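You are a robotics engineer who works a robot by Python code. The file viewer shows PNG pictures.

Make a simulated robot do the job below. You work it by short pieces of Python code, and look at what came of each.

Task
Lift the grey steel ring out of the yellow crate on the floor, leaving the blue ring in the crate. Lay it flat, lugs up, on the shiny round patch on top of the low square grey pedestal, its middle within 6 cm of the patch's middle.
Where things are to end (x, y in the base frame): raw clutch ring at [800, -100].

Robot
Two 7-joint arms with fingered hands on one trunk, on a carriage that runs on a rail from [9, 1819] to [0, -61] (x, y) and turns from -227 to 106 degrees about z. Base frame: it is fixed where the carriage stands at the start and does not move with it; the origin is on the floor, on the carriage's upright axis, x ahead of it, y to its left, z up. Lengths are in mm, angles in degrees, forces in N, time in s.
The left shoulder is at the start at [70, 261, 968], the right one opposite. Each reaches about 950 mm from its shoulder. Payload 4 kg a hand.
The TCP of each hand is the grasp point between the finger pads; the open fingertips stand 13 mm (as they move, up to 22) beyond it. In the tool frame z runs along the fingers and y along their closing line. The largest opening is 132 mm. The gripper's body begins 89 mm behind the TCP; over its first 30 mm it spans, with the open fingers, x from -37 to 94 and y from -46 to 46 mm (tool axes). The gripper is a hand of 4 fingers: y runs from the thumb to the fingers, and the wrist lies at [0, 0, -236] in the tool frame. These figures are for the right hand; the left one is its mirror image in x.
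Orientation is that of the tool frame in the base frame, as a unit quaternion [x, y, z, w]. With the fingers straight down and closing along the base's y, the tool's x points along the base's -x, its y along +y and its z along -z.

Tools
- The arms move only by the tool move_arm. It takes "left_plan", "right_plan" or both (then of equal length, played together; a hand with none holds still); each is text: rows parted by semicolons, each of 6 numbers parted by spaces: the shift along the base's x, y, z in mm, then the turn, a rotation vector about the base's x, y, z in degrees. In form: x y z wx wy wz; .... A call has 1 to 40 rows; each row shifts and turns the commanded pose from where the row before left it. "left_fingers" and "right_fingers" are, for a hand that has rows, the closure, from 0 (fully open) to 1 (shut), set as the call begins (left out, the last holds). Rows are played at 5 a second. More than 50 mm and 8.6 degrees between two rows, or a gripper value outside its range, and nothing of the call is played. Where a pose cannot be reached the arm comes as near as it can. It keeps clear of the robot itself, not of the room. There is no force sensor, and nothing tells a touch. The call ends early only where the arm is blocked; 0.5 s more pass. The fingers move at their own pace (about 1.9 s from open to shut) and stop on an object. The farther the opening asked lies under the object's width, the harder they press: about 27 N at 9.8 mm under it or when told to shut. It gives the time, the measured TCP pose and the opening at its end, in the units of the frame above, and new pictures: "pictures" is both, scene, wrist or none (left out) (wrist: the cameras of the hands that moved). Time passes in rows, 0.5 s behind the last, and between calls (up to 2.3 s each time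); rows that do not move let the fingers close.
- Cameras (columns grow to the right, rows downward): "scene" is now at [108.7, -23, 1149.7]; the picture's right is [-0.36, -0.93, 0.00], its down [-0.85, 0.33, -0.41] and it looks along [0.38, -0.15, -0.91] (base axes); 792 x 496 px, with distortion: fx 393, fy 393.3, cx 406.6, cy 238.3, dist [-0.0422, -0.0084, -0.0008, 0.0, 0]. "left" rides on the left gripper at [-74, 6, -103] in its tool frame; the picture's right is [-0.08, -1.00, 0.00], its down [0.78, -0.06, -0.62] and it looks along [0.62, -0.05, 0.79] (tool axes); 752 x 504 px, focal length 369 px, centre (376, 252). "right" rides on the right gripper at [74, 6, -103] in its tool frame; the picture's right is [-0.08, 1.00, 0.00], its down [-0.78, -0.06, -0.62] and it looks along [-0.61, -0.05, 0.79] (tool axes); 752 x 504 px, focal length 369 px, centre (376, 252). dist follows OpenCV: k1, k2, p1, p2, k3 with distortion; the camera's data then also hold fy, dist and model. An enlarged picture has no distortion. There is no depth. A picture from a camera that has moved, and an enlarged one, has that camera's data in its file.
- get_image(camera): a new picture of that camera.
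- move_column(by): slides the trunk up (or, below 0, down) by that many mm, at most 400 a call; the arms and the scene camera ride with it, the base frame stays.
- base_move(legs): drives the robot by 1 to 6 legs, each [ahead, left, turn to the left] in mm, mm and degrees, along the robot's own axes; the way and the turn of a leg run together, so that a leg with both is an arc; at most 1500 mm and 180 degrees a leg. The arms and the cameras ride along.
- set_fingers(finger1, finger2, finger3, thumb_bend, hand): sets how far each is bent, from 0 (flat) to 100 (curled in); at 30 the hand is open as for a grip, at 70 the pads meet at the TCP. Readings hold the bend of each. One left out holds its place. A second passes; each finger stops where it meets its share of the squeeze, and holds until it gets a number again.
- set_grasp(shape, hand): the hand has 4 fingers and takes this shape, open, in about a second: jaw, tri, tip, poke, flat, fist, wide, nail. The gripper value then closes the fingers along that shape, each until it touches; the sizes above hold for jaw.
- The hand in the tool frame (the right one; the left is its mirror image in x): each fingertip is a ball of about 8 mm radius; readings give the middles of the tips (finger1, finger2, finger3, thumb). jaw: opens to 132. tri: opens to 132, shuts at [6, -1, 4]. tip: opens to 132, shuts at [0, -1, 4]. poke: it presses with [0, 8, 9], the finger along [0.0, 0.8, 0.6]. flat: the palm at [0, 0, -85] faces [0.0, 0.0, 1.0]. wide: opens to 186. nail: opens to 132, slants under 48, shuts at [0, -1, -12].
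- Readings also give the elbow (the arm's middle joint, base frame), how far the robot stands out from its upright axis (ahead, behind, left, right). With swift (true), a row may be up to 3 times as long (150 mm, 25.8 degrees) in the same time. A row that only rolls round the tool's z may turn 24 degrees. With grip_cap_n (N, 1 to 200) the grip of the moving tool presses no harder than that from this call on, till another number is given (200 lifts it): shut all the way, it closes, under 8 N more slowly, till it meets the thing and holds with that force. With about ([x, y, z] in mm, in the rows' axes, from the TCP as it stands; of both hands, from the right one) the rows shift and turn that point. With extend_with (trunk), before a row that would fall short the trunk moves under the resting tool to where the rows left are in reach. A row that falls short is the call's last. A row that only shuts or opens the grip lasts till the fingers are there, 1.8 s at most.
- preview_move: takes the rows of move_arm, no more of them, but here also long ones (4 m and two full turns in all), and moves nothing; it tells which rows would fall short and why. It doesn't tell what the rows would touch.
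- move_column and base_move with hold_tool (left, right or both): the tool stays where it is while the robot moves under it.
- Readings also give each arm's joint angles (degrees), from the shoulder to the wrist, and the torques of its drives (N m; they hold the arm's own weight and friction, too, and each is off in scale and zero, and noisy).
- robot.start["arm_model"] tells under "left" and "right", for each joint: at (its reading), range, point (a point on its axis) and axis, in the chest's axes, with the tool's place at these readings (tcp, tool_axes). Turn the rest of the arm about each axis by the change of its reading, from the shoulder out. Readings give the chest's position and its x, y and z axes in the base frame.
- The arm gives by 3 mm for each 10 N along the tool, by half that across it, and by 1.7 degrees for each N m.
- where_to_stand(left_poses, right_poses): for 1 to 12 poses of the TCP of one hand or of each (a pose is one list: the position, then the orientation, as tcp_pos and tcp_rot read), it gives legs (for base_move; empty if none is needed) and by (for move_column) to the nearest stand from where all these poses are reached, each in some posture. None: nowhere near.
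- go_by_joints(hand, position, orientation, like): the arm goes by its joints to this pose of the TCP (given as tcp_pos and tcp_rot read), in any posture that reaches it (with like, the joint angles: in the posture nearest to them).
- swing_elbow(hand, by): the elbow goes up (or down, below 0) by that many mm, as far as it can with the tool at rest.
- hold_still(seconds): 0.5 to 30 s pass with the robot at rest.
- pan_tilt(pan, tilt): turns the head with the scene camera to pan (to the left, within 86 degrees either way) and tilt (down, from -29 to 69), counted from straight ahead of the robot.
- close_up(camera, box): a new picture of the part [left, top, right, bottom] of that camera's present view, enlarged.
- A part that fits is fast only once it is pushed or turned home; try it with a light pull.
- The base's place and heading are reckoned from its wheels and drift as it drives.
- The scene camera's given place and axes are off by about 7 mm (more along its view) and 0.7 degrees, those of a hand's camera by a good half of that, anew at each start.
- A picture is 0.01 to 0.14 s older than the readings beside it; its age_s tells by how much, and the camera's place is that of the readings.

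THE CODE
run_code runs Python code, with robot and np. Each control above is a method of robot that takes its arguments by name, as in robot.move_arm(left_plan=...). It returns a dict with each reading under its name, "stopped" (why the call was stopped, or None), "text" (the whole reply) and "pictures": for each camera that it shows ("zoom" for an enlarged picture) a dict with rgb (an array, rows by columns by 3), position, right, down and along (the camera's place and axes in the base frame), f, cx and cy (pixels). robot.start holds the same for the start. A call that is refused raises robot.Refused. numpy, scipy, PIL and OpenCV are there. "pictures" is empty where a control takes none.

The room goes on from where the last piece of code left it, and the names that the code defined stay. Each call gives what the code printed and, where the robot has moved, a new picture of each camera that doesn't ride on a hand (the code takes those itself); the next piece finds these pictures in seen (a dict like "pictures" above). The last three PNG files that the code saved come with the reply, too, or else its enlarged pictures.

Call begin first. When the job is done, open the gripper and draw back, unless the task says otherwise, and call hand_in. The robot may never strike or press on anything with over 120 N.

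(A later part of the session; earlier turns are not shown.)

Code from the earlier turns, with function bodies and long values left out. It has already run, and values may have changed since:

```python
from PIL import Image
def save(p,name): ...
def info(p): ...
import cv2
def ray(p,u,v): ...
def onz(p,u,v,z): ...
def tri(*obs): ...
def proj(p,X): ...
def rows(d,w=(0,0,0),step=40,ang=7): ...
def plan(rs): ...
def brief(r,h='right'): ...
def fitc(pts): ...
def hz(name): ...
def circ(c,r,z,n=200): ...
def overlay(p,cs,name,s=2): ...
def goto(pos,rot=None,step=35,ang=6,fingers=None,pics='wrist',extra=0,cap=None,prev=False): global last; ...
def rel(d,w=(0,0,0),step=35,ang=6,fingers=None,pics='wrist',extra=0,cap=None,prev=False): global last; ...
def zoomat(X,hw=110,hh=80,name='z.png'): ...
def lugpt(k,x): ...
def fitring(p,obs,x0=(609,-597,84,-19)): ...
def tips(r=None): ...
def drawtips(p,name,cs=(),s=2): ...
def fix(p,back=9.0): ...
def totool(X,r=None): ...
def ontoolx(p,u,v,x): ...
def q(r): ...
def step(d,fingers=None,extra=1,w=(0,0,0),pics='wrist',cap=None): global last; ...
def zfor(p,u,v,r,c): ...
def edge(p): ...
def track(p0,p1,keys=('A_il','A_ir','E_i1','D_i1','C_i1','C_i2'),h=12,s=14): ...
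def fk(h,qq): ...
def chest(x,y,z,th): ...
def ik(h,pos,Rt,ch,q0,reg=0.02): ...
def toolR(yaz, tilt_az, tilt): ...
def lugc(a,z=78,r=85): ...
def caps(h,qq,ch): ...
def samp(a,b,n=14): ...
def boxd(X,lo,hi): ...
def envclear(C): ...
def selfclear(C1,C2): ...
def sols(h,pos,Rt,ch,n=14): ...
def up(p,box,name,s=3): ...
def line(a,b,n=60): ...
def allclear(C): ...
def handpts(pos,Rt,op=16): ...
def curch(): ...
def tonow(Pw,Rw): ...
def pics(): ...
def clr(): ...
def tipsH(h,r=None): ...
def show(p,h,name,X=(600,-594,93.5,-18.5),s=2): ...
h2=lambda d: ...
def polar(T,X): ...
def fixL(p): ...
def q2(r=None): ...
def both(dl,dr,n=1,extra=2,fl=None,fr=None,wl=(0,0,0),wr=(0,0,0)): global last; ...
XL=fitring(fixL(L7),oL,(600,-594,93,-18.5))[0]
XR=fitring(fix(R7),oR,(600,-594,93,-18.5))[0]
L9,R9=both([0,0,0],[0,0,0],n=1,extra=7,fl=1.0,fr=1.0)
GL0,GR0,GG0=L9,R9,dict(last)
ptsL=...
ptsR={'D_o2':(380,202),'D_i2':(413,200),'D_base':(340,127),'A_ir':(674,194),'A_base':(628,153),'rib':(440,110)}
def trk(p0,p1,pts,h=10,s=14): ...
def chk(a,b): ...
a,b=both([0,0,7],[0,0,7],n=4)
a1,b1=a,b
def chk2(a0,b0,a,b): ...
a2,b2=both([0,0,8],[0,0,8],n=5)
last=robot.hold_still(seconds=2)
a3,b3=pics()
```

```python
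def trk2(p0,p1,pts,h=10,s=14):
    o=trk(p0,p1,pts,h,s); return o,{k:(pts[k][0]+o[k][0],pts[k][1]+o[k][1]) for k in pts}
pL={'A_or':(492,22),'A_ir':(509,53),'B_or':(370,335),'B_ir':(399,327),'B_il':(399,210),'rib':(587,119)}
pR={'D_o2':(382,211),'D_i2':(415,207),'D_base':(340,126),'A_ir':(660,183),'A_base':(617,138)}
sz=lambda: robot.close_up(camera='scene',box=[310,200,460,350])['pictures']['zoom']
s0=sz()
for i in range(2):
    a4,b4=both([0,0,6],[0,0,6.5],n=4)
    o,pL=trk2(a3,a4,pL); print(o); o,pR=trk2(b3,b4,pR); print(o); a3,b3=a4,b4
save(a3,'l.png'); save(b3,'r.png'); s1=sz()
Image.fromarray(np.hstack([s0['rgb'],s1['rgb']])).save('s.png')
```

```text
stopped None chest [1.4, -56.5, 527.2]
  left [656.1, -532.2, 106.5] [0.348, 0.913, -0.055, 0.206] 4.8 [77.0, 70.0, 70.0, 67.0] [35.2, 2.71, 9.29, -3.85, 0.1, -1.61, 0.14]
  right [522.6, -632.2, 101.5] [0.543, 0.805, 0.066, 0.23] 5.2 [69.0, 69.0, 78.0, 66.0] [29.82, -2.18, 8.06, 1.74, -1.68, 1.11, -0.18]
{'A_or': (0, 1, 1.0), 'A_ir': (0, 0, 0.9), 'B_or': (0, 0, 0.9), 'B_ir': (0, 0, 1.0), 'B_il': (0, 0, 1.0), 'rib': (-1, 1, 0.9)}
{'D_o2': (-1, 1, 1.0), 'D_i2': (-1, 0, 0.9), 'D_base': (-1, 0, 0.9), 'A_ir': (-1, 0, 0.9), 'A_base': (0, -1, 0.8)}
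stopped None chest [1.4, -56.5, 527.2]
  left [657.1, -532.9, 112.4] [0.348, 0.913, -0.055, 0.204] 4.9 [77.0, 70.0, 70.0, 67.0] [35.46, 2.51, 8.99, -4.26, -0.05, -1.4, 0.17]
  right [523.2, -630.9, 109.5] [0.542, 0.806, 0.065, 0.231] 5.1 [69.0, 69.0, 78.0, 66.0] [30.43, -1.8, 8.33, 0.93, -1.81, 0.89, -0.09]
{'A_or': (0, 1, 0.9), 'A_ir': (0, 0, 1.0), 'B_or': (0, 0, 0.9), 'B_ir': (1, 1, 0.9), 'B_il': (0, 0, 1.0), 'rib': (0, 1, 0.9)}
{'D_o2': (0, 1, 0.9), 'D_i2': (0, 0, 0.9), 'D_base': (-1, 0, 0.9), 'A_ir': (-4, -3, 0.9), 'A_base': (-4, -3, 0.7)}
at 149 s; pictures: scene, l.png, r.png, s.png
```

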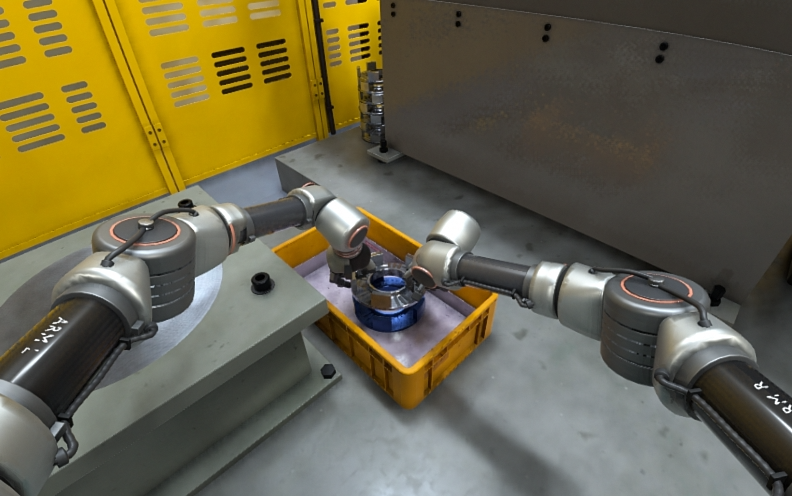

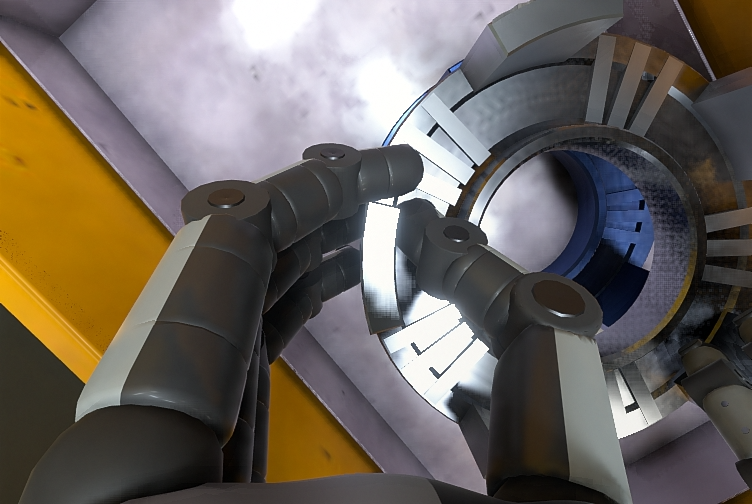

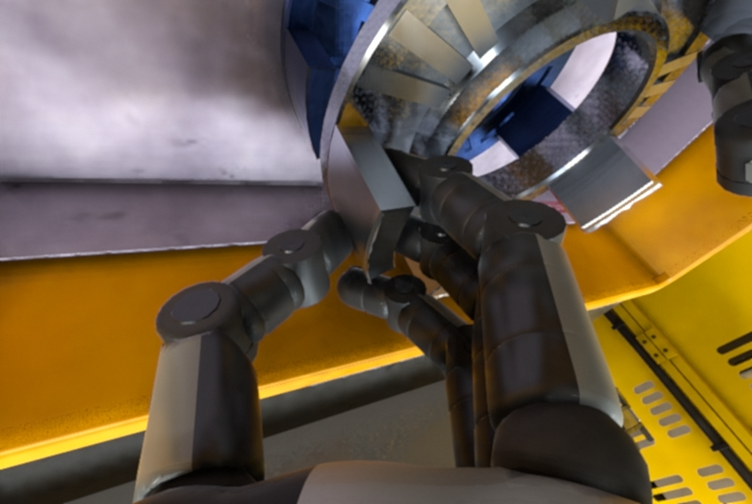

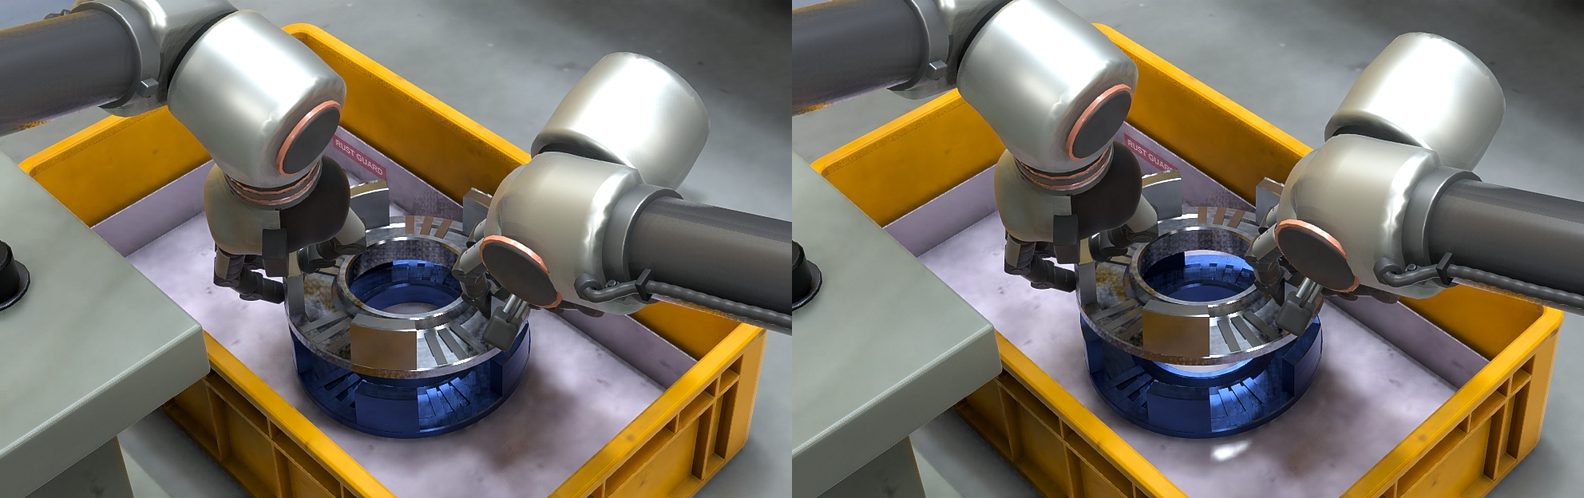

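```python
def mon():
    global a3,b3,pL,pR
    a4,b4=pics(); o,pL=trk2(a3,a4,pL); print(' L',o); o,pR=trk2(b3,b4,pR); print(' R',o); a3,b3=a4,b4
last=robot.hold_still(seconds=3); q2(); mon()
last=robot.move_column(by=20); q2(); mon()
save(a3,'l.png'); save(b3,'r.png'); print(last['t'])
```

```text
stopped None chest [1.4, -56.5, 527.2]
  left [657.0, -533.0, 112.4] [0.348, 0.913, -0.056, 0.205] 4.9 [77.0, 70.0, 70.0, 67.0] [34.52, 3.48, 8.87, -3.9, -0.03, -1.44, 0.13]
  right [523.0, -631.0, 109.5] [0.541, 0.806, 0.066, 0.231] 4.6 [69.0, 69.0, 78.0, 66.0] [30.27, -2.15, 8.18, 1.11, -1.87, 0.95, -0.06]
 L {'A_or': (0, 0, 1.0), 'A_ir': (1, 0, 1.0), 'B_or': (0, 0, 1.0), 'B_ir': (0, 0, 1.0), 'B_il': (0, 0, 1.0), 'rib': (0, 0, 0.9)}
 R {'D_o2': (0, -1, 1.0), 'D_i2': (-1, -1, 1.0), 'D_base': (0, 0, 1.0), 'A_ir': (0, 1, 1.0), 'A_base': (0, 1, 0.8)}
stopped None chest [2.0, -58.1, 545.2]
  left [656.3, -533.9, 132.0] [0.348, 0.913, -0.056, 0.205] 4.9 [77.0, 70.0, 70.0, 67.0] [34.51, 3.41, 9.21, -3.81, -0.04, -1.4, 0.14]
  right [521.5, -631.5, 129.0] [0.543, 0.805, 0.064, 0.23] 4.5 [69.0, 70.0, 78.0, 66.0] [29.99, -2.72, 9.02, 0.79, -1.73, 1.03, -0.06]
 L {'A_or': (0, 0, 0.9), 'A_ir': (0, 0, 1.0), 'B_or': (0, 0, 1.0), 'B_ir': (1, 0, 1.0), 'B_il': (0, 0, 1.0), 'rib': (0, 0, 1.0)}
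 R {'D_o2': (0, 0, 1.0), 'D_i2': (0, 0, 0.9), 'D_base': (0, 0, 0.9), 'A_ir': (-1, -1, 0.9), 'A_base': (-1, -1, 0.8)}
152.5
at 152 s; pictures: scene, l.png, r.png
```

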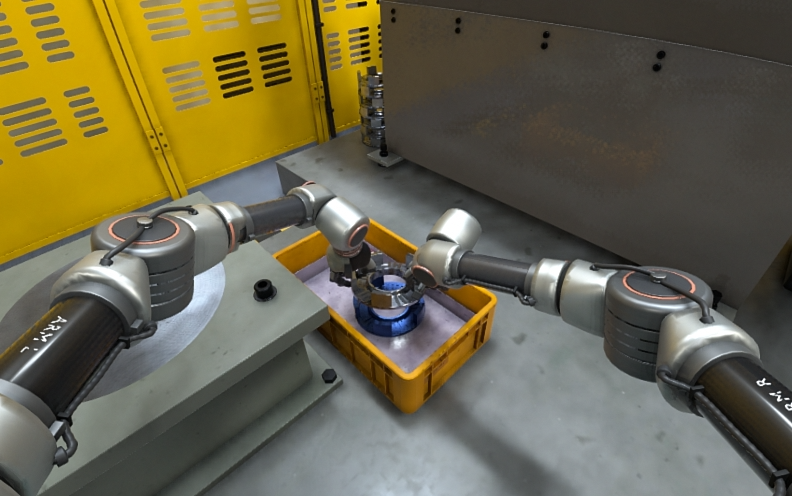

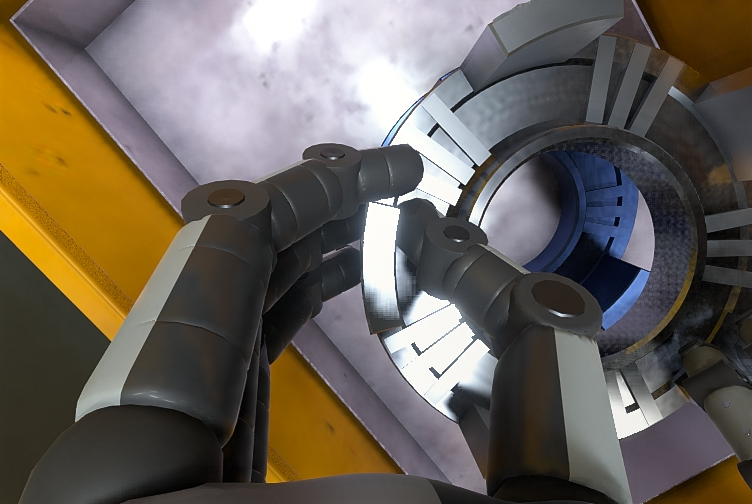

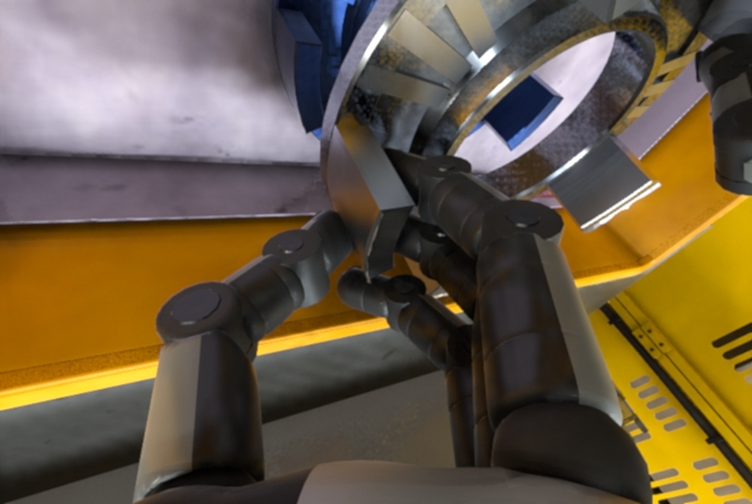

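```python
def moved(o): return max(max(abs(v[0]),abs(v[1])) for k,v in o.items() if v[2]>=0.75)
for d in (50,90,100):
    aP=a3; pP=dict(pL)
    last=robot.move_column(by=d); q2(); mon()
    if last['stopped'] or max(abs(pL[k][j]-pP[k][j]) for k in ('A_ir','B_il') for j in (0,1))>4: print('halt'); break
save(a3,'l.png'); save(b3,'r.png'); print(last['t'])
save(robot.close_up(camera='scene',box=[310,200,460,350])['pictures']['zoom'],'s.png')
```

```text
stopped None chest [-0.3, -56.2, 591.1]
  left [656.1, -533.0, 182.0] [0.349, 0.913, -0.056, 0.205] 4.8 [77.0, 70.0, 70.0, 67.0] [34.27, 3.73, 9.11, -4.16, -0.07, -1.25, 0.11]
  right [522.7, -631.7, 179.0] [0.543, 0.805, 0.064, 0.23] 4.4 [69.0, 70.0, 78.0, 66.0] [30.65, -1.21, 8.26, 0.78, -1.82, 0.71, -0.05]
 L {'A_or': (-1, 0, 0.9), 'A_ir': (-1, 0, 0.9), 'B_or': (0, -1, 0.9), 'B_ir': (1, 0, 1.0), 'B_il': (0, 0, 1.0), 'rib': (-3, 0, 0.6)}
 R {'D_o2': (0, 0, 1.0), 'D_i2': (0, 0, 1.0), 'D_base': (-1, 0, 0.8), 'A_ir': (-1, -1, 0.8), 'A_base': (-1, -1, 0.9)}
stopped None chest [2.1, -57.7, 686.0]
  left [656.4, -532.9, 269.9] [0.348, 0.913, -0.055, 0.206] 4.7 [77.0, 70.0, 70.0, 67.0] [35.12, 3.21, 9.38, -4.04, 0.09, -1.48, 0.18]
  right [524.1, -631.2, 268.2] [0.542, 0.806, 0.066, 0.23] 4.4 [69.0, 70.0, 78.0, 66.0] [31.02, -1.97, 8.86, 0.93, -1.93, 0.95, -0.1]
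 L {'A_or': (-1, 1, 0.6), 'A_ir': (-1, 1, 1.0), 'B_or': (7, 7, 0.6), 'B_ir': (-1, 1, 0.9), 'B_il': (0, 0, 1.0), 'rib': (-1, 1, 0.9)}
 R {'D_o2': (0, 2, 0.9), 'D_i2': (0, 1, 1.0), 'D_base': (0, -1, 0.7), 'A_ir': (-2, -1, 0.8), 'A_base': (0, -1, 0.7)}
stopped None chest [0.7, -57.4, 784.6]
  left [657.3, -534.4, 370.1] [0.348, 0.913, -0.055, 0.206] 4.7 [77.0, 70.0, 70.0, 67.0] [35.28, 3.67, 9.02, -3.88, 0.01, -1.38, 0.15]
  right [524.1, -632.0, 367.2] [0.542, 0.806, 0.066, 0.23] 4.2 [69.0, 70.0, 78.0, 66.0] [31.0, -1.31, 8.76, 1.04, -1.89, 0.8, -0.06]
 L {'A_or': (0, 2, 0.6), 'A_ir': (-1, 1, 1.0), 'B_or': (1, 2, 0.7), 'B_ir': (2, 0, 0.9), 'B_il': (0, 0, 1.0), 'rib': (-1, 1, 0.9)}
 R {'D_o2': (0, 1, 0.9), 'D_i2': (0, 1, 0.9), 'D_base': (-1, 0, 0.8), 'A_ir': (-3, -1, 0.9), 'A_base': (-2, -1, 0.8)}
157.1
at 157 s; pictures: scene, l.png, r.png, s.png
```

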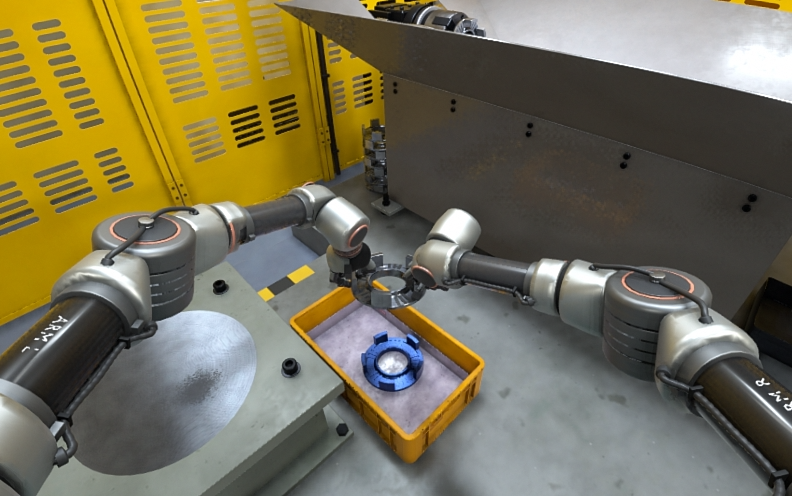

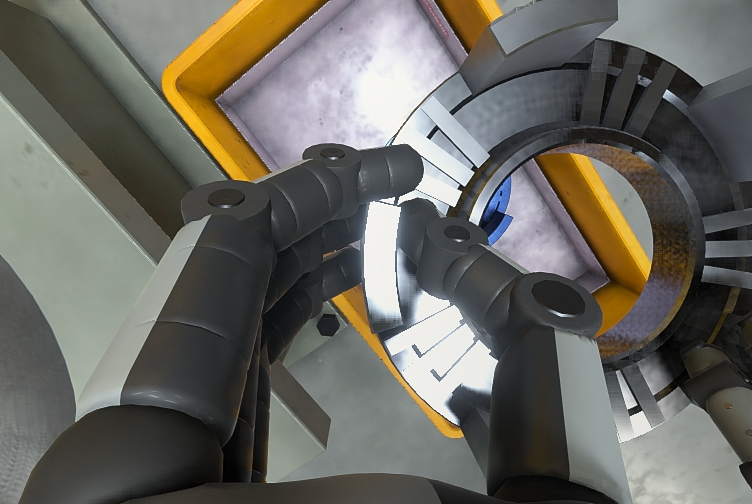

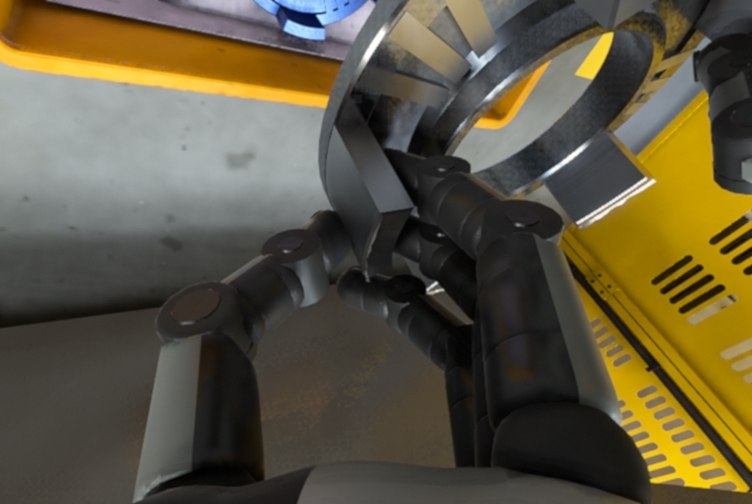

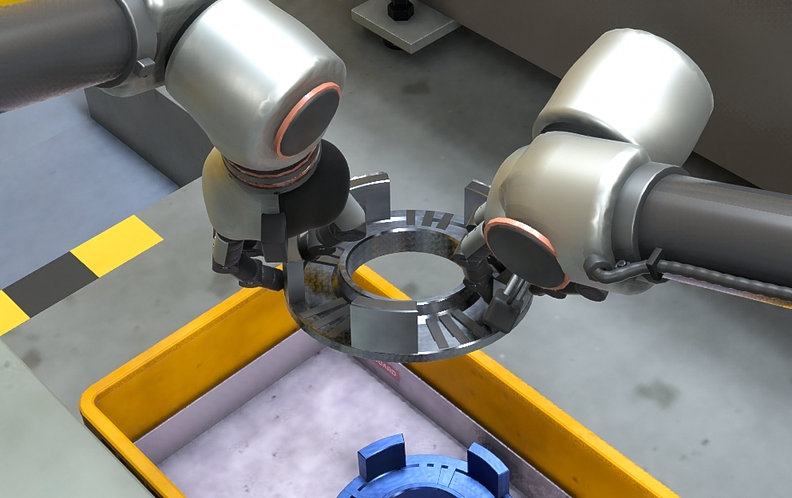

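```python
for d in (10,28.8):
    pP=dict(pL)
    last=robot.base_move(legs=[[0,0,d]]); q2(); print(last['robot x, y, heading'],last['t']); mon()
    if last['stopped'] or max(abs(pL[k][j]-pP[k][j]) for k in ('A_ir','B_il') for j in (0,1))>6: print('halt'); break
save(a3,'l.png'); save(b3,'r.png')
SZ=robot.close_up(camera='scene',box=[260,190,540,420])['pictures']['zoom']; save(SZ,'s.png')
```

```text
stopped None chest [0.7, -57.0, 784.6]
  left [727.7, -414.9, 370.2] [0.268, 0.939, -0.038, 0.21] 4.8 [77.0, 70.0, 70.0, 67.0] [35.01, 2.64, 8.77, -4.47, -0.04, -1.37, 0.24]
  right [613.3, -534.9, 369.7] [0.471, 0.849, 0.084, 0.224] 4.7 [69.0, 70.0, 78.0, 66.0] [30.37, -2.35, 8.77, 1.01, -1.77, 1.07, -0.1]
[-0.1, -57.0, -40.1] 158.3
 L {'A_or': (2, 3, 0.7), 'A_ir': (0, 0, 1.0), 'B_or': (-1, -2, 0.8), 'B_ir': (12, -6, 0.9), 'B_il': (0, 0, 1.0), 'rib': (4, -4, 0.6)}
 R {'D_o2': (1, 0, 0.9), 'D_i2': (0, 0, 0.9), 'D_base': (1, 0, 0.9), 'A_ir': (1, 0, 1.0), 'A_base': (6, 6, 0.6)}
stopped None chest [1.8, -55.9, 784.4]
  left [810.1, -4.8, 372.1] [0.021, 0.978, 0.019, 0.209] 5.0 [77.0, 70.0, 70.0, 67.0] [34.73, 2.14, 8.99, -4.44, 0.09, -1.39, 0.08]
  right [768.6, -167.2, 368.9] [0.24, 0.942, 0.136, 0.193] 5.0 [69.0, 70.0, 78.0, 66.0] [30.95, -2.73, 9.08, 1.4, -1.79, 1.28, -0.05]
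[-0.5, -56.5, -10.4] 160.3
 L {'A_or': (-6, 2, 0.7), 'A_ir': (-6, 2, 0.9), 'B_or': (2, 3, 0.8), 'B_ir': (2, 0, 0.9), 'B_il': (0, -1, 0.9), 'rib': (-3, 0, 0.6)}
 R {'D_o2': (-1, 3, 0.6), 'D_i2': (0, 2, 0.8), 'D_base': (-1, 2, 0.9), 'A_ir': (0, -2, 0.9), 'A_base': (14, 13, 0.6)}
at 160 s; pictures: scene, l.png, r.png, s.png
```

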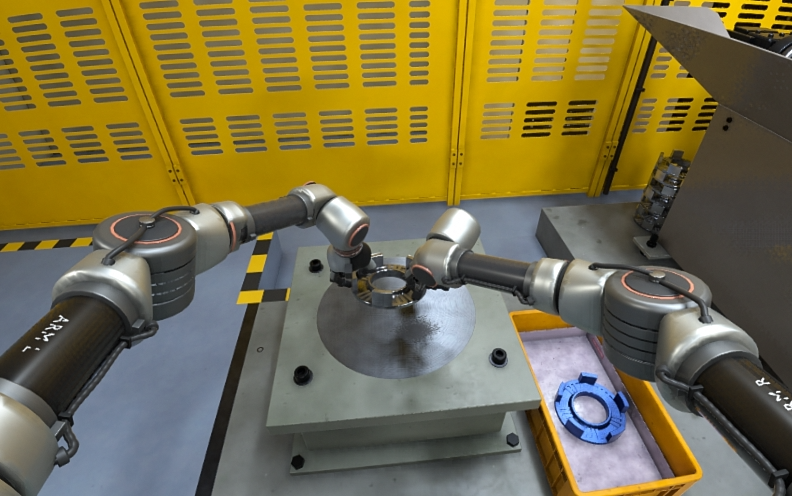

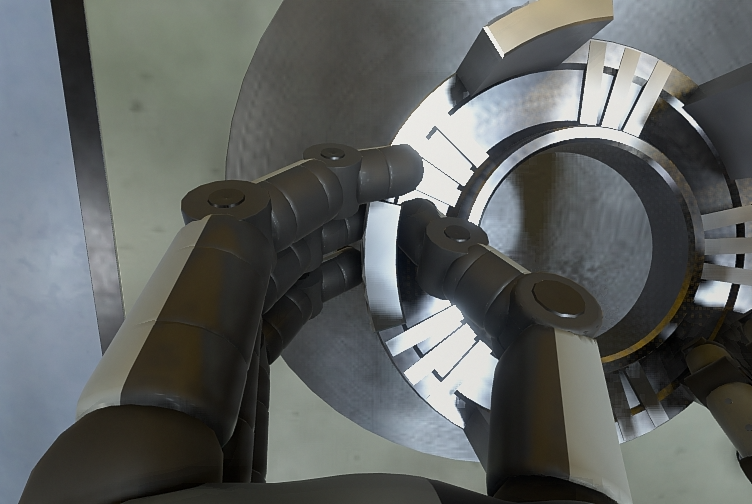

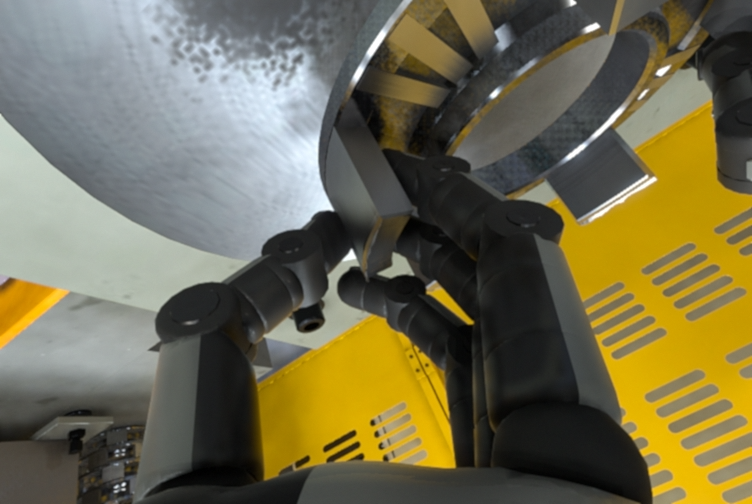

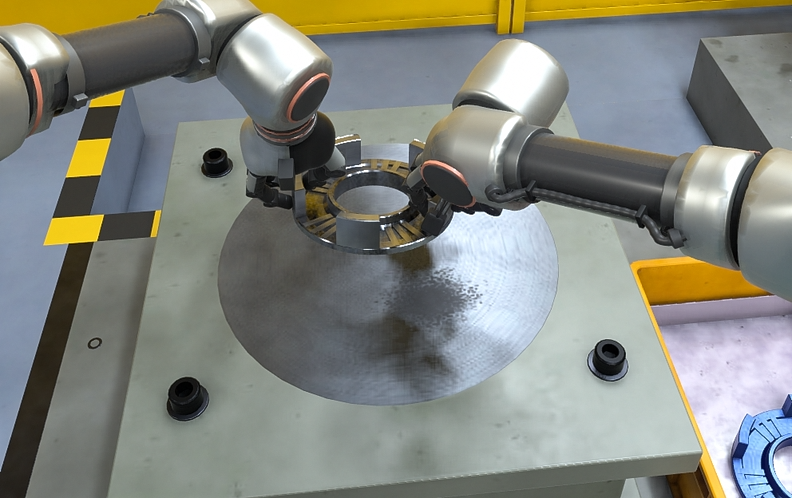

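```python
print(fitc([onz(SZ,u,v,250) for u,v in [(218,280),(558,265),(388,405),(250,200),(540,210),(270,370),(510,368)]]))
last=robot.move_column(by=-45); q2()
a,b=both([2,-11,-6],[2,-11,-6],n=8,extra=1)
a,b=both([-2,0.5,-12],[-2,0.5,-12],n=8,extra=1)
save(a,'l.png'); save(b,'r.png')
SZ=robot.close_up(camera='scene',box=[310,220,470,350])['pictures']['zoom']; save(SZ,'s.png')
```

```text
(array([ 812.9, -110.8]), 199.6)
stopped None chest [2.3, -56.2, 739.2]
  left [808.9, -5.2, 327.1] [0.023, 0.978, 0.021, 0.207] 5.0 [77.0, 70.0, 70.0, 67.0] [34.53, 2.62, 8.79, -3.47, 0.06, -1.44, 0.12]
  right [770.4, -165.8, 324.3] [0.241, 0.942, 0.136, 0.192] 5.1 [69.0, 70.0, 78.0, 66.0] [30.26, -2.32, 8.05, 0.46, -1.85, 1.06, -0.11]
stopped None chest [2.4, -56.2, 739.1]
  left [809.1, -16.5, 319.0] [0.023, 0.978, 0.022, 0.207] 5.3 [77.0, 70.0, 70.0, 67.0] [34.55, 0.58, 9.72, -2.85, 0.58, -1.76, 0.12]
  right [771.0, -176.9, 317.1] [0.241, 0.942, 0.135, 0.191] 5.1 [69.0, 70.0, 78.0, 66.0] [30.97, -4.28, 8.66, 1.93, -1.68, 1.59, -0.06]
stopped None chest [2.4, -56.2, 739.1]
  left [807.7, -16.9, 307.2] [0.023, 0.978, 0.021, 0.207] 5.0 [77.0, 70.0, 70.0, 67.0] [34.38, 2.65, 8.13, -3.54, 0.1, -1.36, 0.09]
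  right [770.3, -176.5, 305.4] [0.241, 0.942, 0.135, 0.191] 5.1 [69.0, 70.0, 78.0, 66.0] [30.91, -2.38, 8.19, 0.91, -1.84, 1.16, -0.06]
at 166 s; pictures: scene, l.png, r.png, s.png
```

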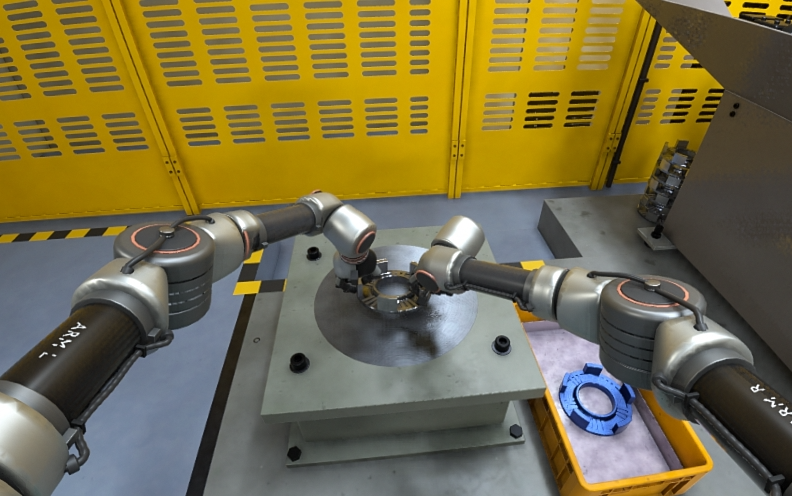

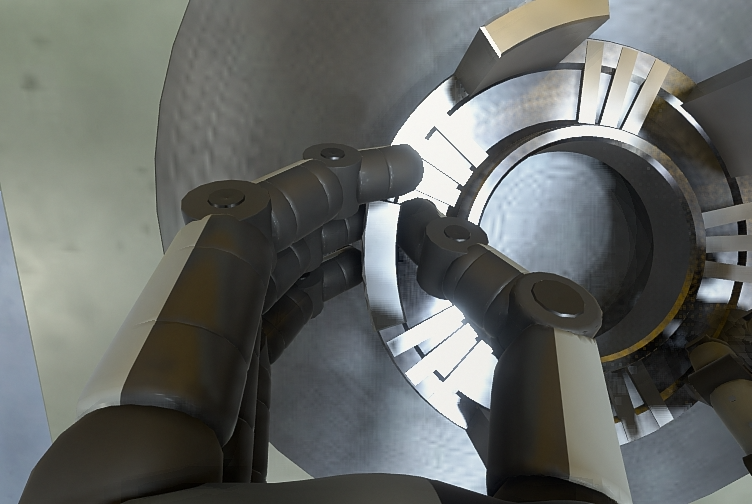

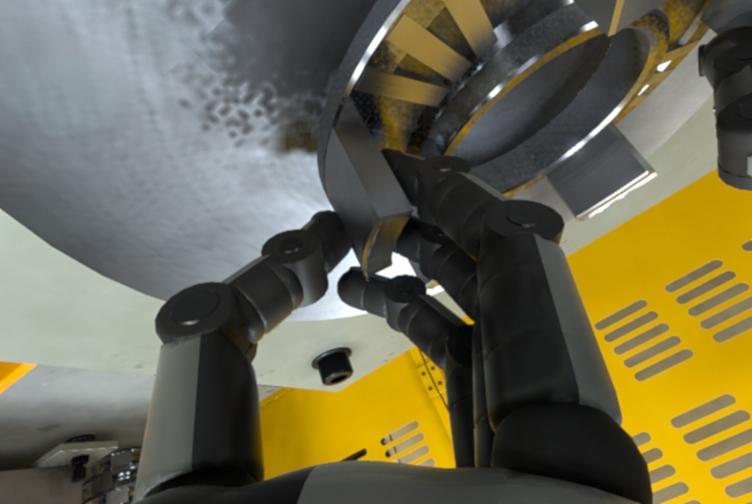

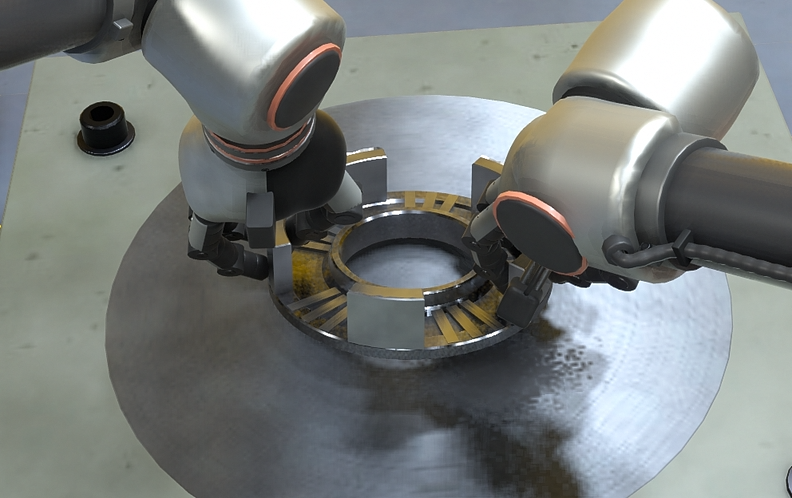

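```python
def load(): return last['left_joint torques'][0]-26.8, last['right_joint torques'][0]-24.3
for d in (8,8,5,4,3,3,2,2):
    k=0.33 if last['left_tcp_pos'][2]>286 else 0
    a,b=both([-k*d,0.25*k*d,-d],[-k*d,0.25*k*d,-d],n=4,extra=1); print('   load',np.round(load(),1))
    if last['stopped'] or sum(load())<2.5: break
save(a,'l.png'); save(b,'r.png')
SZ=robot.close_up(camera='scene',box=[310,230,470,360])['pictures']['zoom']; save(SZ,'s.png')
```

```text
stopped None chest [2.2, -56.2, 739.1]
  left [806.8, -13.4, 300.3] [0.023, 0.978, 0.02, 0.208] 4.9 [77.0, 70.0, 70.0, 67.0] [32.06, 3.11, 7.88, -3.71, -0.04, -1.11, 0.03]
  right [766.8, -175.4, 298.5] [0.241, 0.941, 0.136, 0.193] 5.1 [69.0, 70.0, 78.0, 66.0] [29.47, -2.43, 7.42, 0.41, -1.77, 0.98, -0.09]
   load [5.3 5.2]
stopped None chest [2.1, -56.2, 739.1]
  left [803.2, -13.5, 292.8] [0.023, 0.978, 0.02, 0.208] 4.7 [77.0, 70.0, 70.0, 67.0] [32.1, 2.83, 7.87, -4.1, 0.03, -1.09, 0.0]
  right [762.9, -174.8, 289.4] [0.241, 0.941, 0.135, 0.193] 5.0 [69.0, 70.0, 78.0, 66.0] [28.83, -1.82, 7.43, 0.59, -1.55, 0.65, -0.01]
   load [5.3 4.5]
stopped None chest [2.0, -56.2, 739.1]
  left [800.7, -13.1, 287.6] [0.023, 0.977, 0.02, 0.209] 4.5 [77.0, 70.0, 70.0, 67.0] [32.32, 2.69, 8.02, -3.61, 0.03, -1.13, 0.04]
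  right [761.9, -174.4, 283.9] [0.241, 0.941, 0.135, 0.193] 5.1 [69.0, 70.0, 78.0, 66.0] [27.93, -1.22, 7.36, 0.37, -1.5, 0.6, -0.01]
   load [5.5 3.6]
stopped None chest [1.4, -56.7, 739.1]
  left [799.5, -14.5, 286.5] [0.023, 0.977, 0.02, 0.21] 4.5 [77.0, 70.0, 70.0, 67.0] [29.93, 2.1, 7.67, -3.01, 0.32, -0.63, 0.05]
  right [761.3, -174.5, 284.3] [0.241, 0.941, 0.136, 0.194] 5.1 [69.0, 70.0, 78.0, 66.0] [26.47, -2.41, 6.66, 1.74, -1.09, 0.52, 0.08]
   load [3.1 2.2]
stopped None chest [-0.4, -56.3, 739.2]
  left [799.0, -14.5, 286.1] [0.023, 0.977, 0.02, 0.211] 4.2 [77.0, 70.0, 70.0, 67.0] [24.32, 0.87, 5.8, -1.65, 0.56, 0.0, 0.01]
  right [761.2, -174.6, 283.8] [0.24, 0.941, 0.136, 0.195] 5.1 [69.0, 70.0, 78.0, 66.0] [21.98, -3.2, 5.32, 1.41, -0.46, 0.2, 0.01]
   load [-2.5 -2.3]
at 171 s; pictures: scene, l.png, r.png, s.png
```

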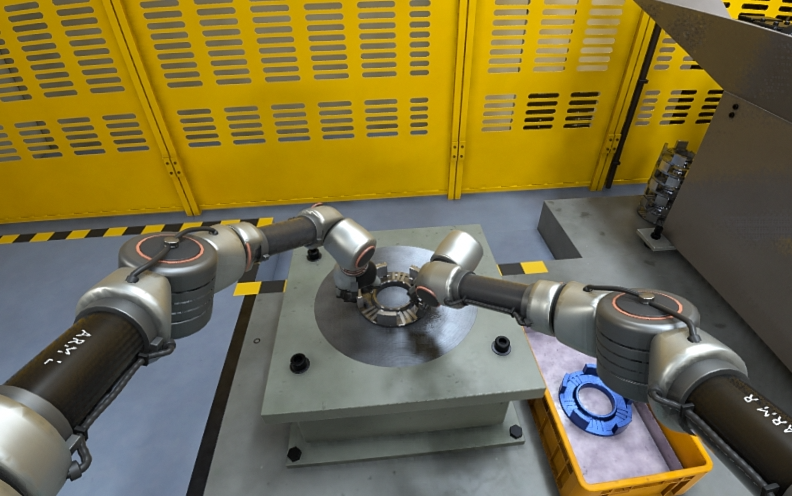

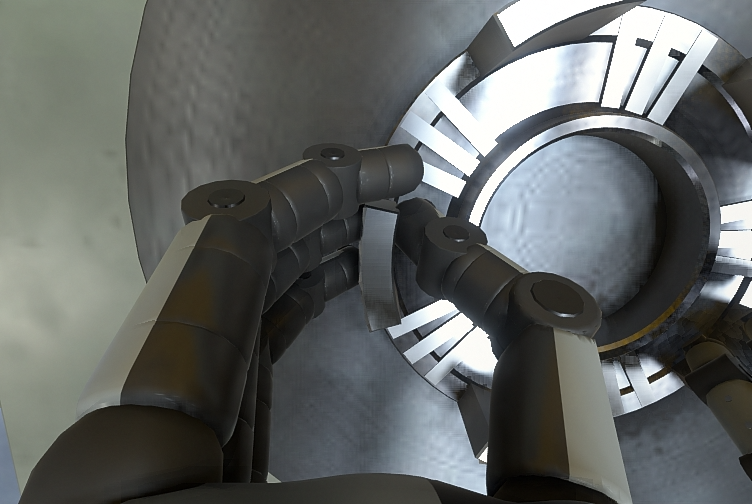

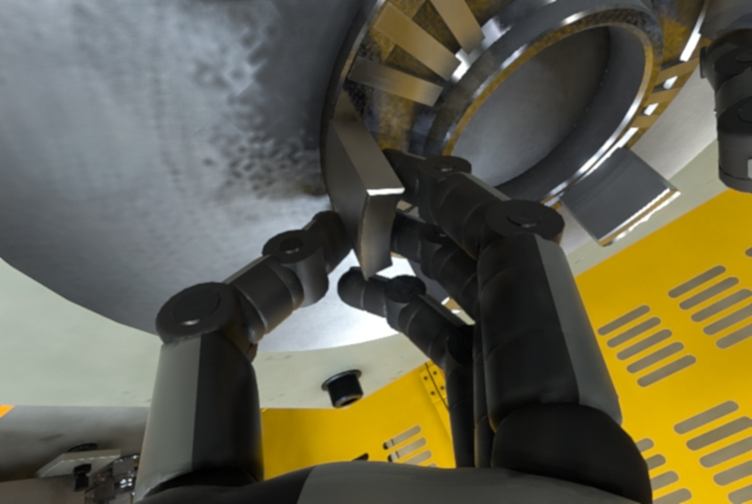

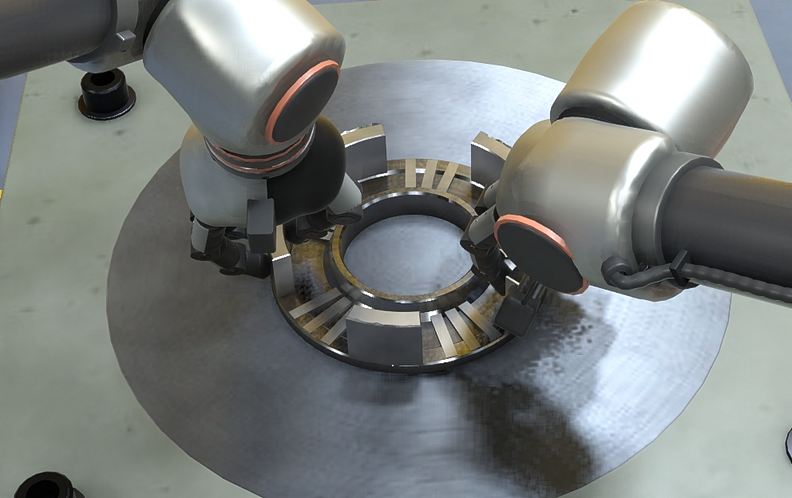

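```python
both([0,0,1.5],[0,0,2],n=1,extra=1)
a,b=both([0,0,0],[0,0,0],n=1,extra=7,fl=0.8,fr=0.8)
print(last['left_fingertips'],last['right_fingertips'])
a,b=both([0,0,40],[0,0,40],n=8,extra=1)
save(a,'l.png'); save(b,'r.png')
SZ=robot.close_up(camera='scene',box=[310,220,470,350])['pictures']['zoom']; save(SZ,'s.png')
```

```text
stopped None chest [0.0, -56.3, 739.0]
  left [800.4, -13.3, 284.9] [0.023, 0.977, 0.019, 0.21] 4.2 [77.0, 70.0, 70.0, 67.0] [28.03, 3.55, 6.22, -3.97, 0.01, -0.58, 0.06]
  right [759.1, -174.7, 283.1] [0.241, 0.941, 0.135, 0.194] 5.1 [69.0, 70.0, 78.0, 66.0] [24.31, -2.73, 5.9, 1.98, -0.67, 0.19, -0.02]
stopped None chest [-0.3, -56.3, 739.1]
  left [800.6, -13.2, 284.5] [0.021, 0.977, 0.019, 0.21] 27.7 [62.0, 62.0, 62.0, 61.0] [26.81, 1.24, 6.29, -2.05, 0.32, -0.57, -0.02]
  right [759.7, -173.9, 282.0] [0.239, 0.942, 0.137, 0.192] 26.9 [62.0, 62.0, 62.0, 62.0] [24.0, -2.56, 5.67, 0.66, -0.99, 0.43, 0.03]
[[-23.8, 20.9, 4.9], [-0.6, 21.2, 5.1], [22.7, 21.3, 4.9], [-0.4, -22.8, 2.7]] [[22.9, 21.1, 4.9], [1.1, 20.6, 5.2], [-23.2, 21.9, 4.7], [0.2, -22.8, 2.3]]
stopped None chest [-0.3, -56.2, 738.8]
  left [799.0, -14.0, 323.1] [0.021, 0.977, 0.019, 0.21] 27.7 [62.0, 62.0, 62.0, 61.0] [26.44, 0.69, 6.98, -2.69, 0.34, -0.51, -0.12]
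  right [761.8, -173.2, 322.5] [0.239, 0.942, 0.137, 0.192] 26.9 [62.0, 62.0, 62.0, 62.0] [24.61, -2.12, 6.44, 0.27, -0.96, 0.42, 0.02]
at 177 s; pictures: scene, l.png, r.png, s.png
```

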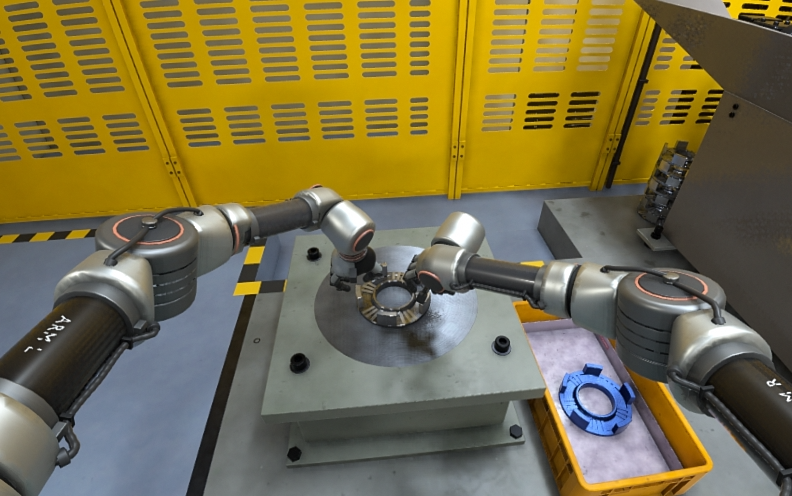

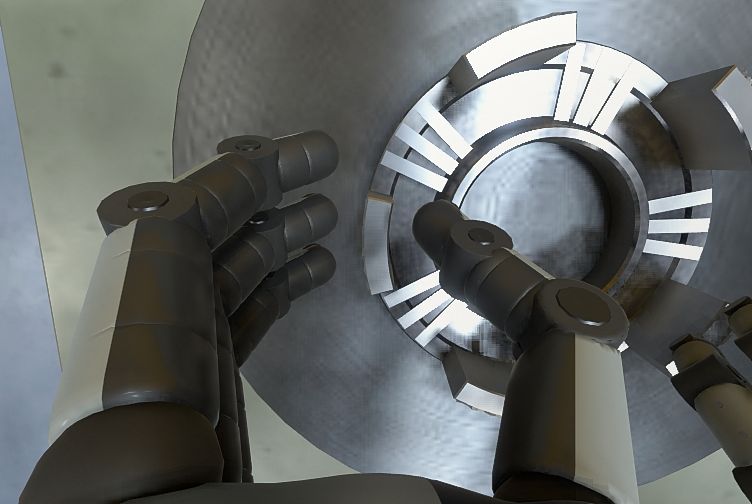

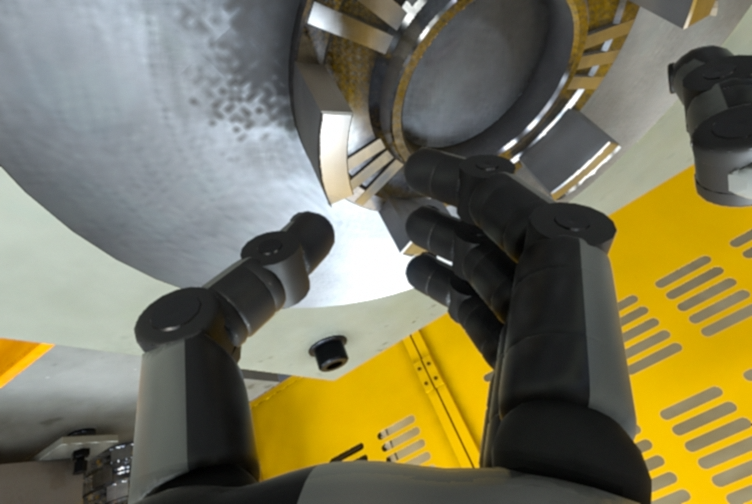

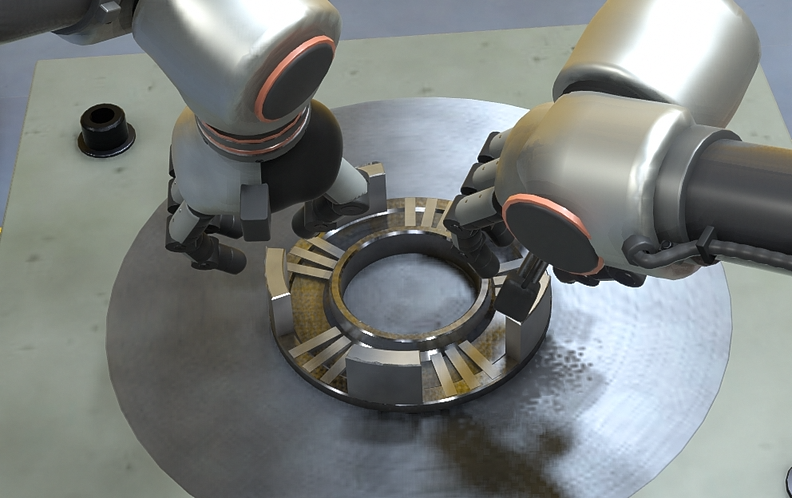

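```python
last=robot.move_column(by=220); q2()
pl_=plan(rows([-40,110,0],step=30)); pr_=plan(rows([-40,-110,0],step=30))
t=robot.preview_move(left_plan=pl_,right_plan=pr_)['text']; print(t)
if 'fall short' not in t:
    last=robot.move_arm(left_plan=pl_,right_plan=pr_); q2()
    both([0,0,0],[0,0,0],extra=8,fl=0.0,fr=0.0)
last=robot.pan_tilt(pan=-5,tilt=50); p=last['pictures']['scene']
c=proj(p,[800,-100,250])[0]
FZ=robot.close_up(camera='scene',box=[int(c[0]-110),int(c[1]-75),int(c[0]+110),int(c[1]+85)])['pictures']['zoom']; save(FZ,'f1.png')
c=proj(p,[600,-580,40])[0]
FC=robot.close_up(camera='scene',box=[int(c[0]-110),int(c[1]-100),int(c[0]+110),min(496,int(c[1]+100))])['pictures']['zoom']; save(FC,'f2.png')
```

```text
stopped None chest [0.2, -56.0, 959.7]
  left [799.0, -13.4, 542.4] [0.021, 0.977, 0.019, 0.21] 27.7 [62.0, 62.0, 62.0, 61.0] [27.79, 1.8, 6.58, -1.92, 0.4, -0.48, -0.07]
  right [760.5, -173.2, 541.5] [0.239, 0.942, 0.137, 0.193] 26.9 [62.0, 62.0, 62.0, 62.0] [25.04, -1.77, 6.57, 0.99, -0.95, 0.37, 0.08]
every row is in reach
left fingertips at the last pose, as now bent (base frame): [[783.0, 116.0, 549.0], [762.0, 117.0, 540.0], [741.0, 118.0, 530.0], [760.0, 73.0, 540.0]]
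right fingertips at the last pose, as now bent (base frame): [[713.0, -254.0, 538.0], [731.0, -265.0, 545.0], [750.0, -277.0, 552.0], [713.0, -303.0, 531.0]]
stopped None chest [-0.2, -56.2, 957.8]
  left [762.9, 94.5, 545.0] [0.021, 0.977, 0.019, 0.21] 27.7 [62.0, 62.0, 62.0, 61.0] [23.94, 2.45, 7.93, -1.62, 0.24, -0.57, -0.02]
  right [718.6, -282.4, 540.9] [0.239, 0.942, 0.137, 0.193] 26.9 [62.0, 62.0, 62.0, 62.0] [23.36, -0.09, 7.75, 1.01, -0.94, 0.43, -0.01]
stopped None chest [-0.2, -56.1, 957.8]
  left [762.7, 94.9, 544.6] [0.021, 0.977, 0.019, 0.21] 131.8 [30.0, 30.0, 30.0, 30.0] [24.48, 1.93, 7.98, -1.98, 0.24, -0.47, -0.1]
  right [718.6, -282.3, 541.0] [0.239, 0.942, 0.137, 0.193] 131.2 [30.0, 30.0, 30.0, 30.0] [23.0, 0.08, 7.92, 1.03, -0.97, 0.45, 0.02]
at 187 s; pictures: scene, f1.png, f2.png
```

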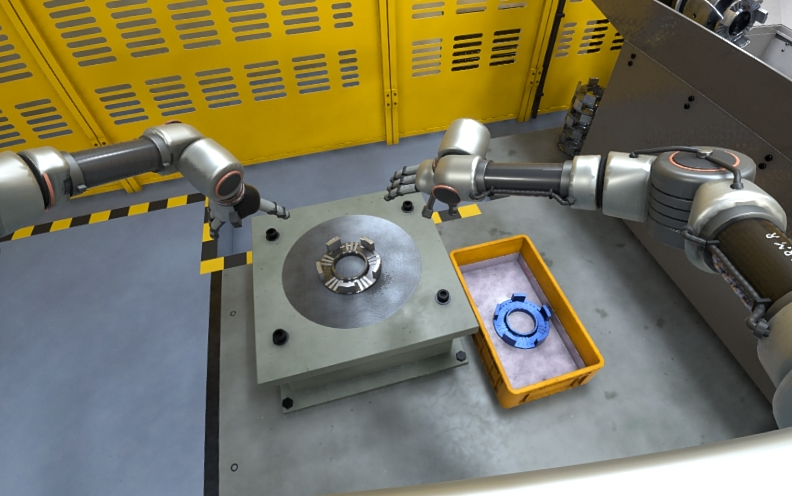

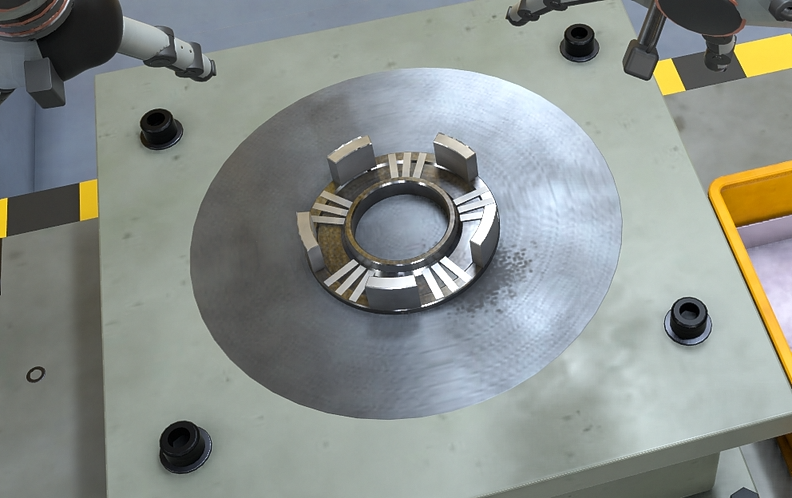

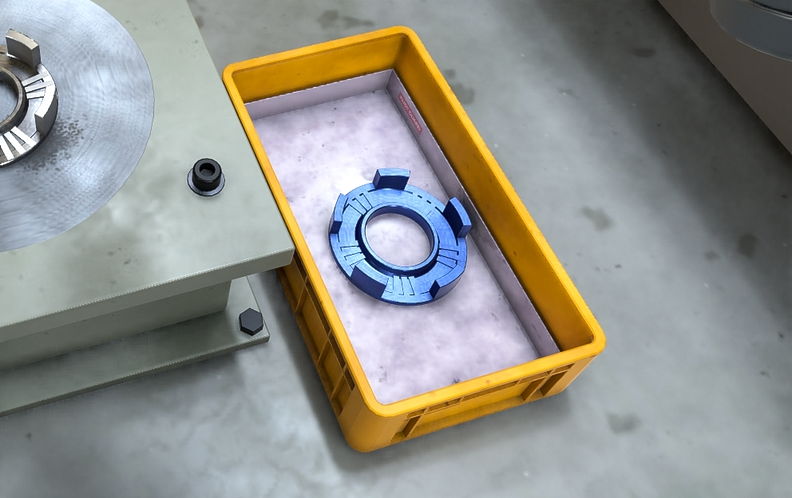

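```python
pc=fitc([onz(FZ,u,v,252) for u,v in [(191,262),(622,220),(430,68),(388,419),(262,127),(570,118),(250,365),(550,352)]])
rc=fitc([onz(FZ,u,v,272) for u,v in [(349,228),(454,220),(403,178),(402,265)]])
print('patch',pc,'ring hub',rc,'offset',np.linalg.norm(pc[0]-rc[0]))
print('blue hub',fitc([onz(FC,u,v,25) for u,v in [(362,235),(437,240),(398,205),(402,270)]]))
print('crate corners',[np.round(onz(FC,u,v,138)) for u,v in [(385,415),(605,345),(410,27),(223,68)]])
```

```text
patch (array([ 807.7, -110.4]), 195.4) ring hub (array([ 796.2, -103.8]), 48.2) offset 13.259336333316238
blue hub (array([ 613.3, -602.8]), 48.4)
crate corners [array([ 379., -445.,  138.]), array([ 385., -711.,  138.]), array([ 861., -711.,  138.]), array([ 860., -433.,  138.])]
at 187 s; pictures: none, as the robot has not moved
```

Request:
hand_in()

```text
Handed in.
```

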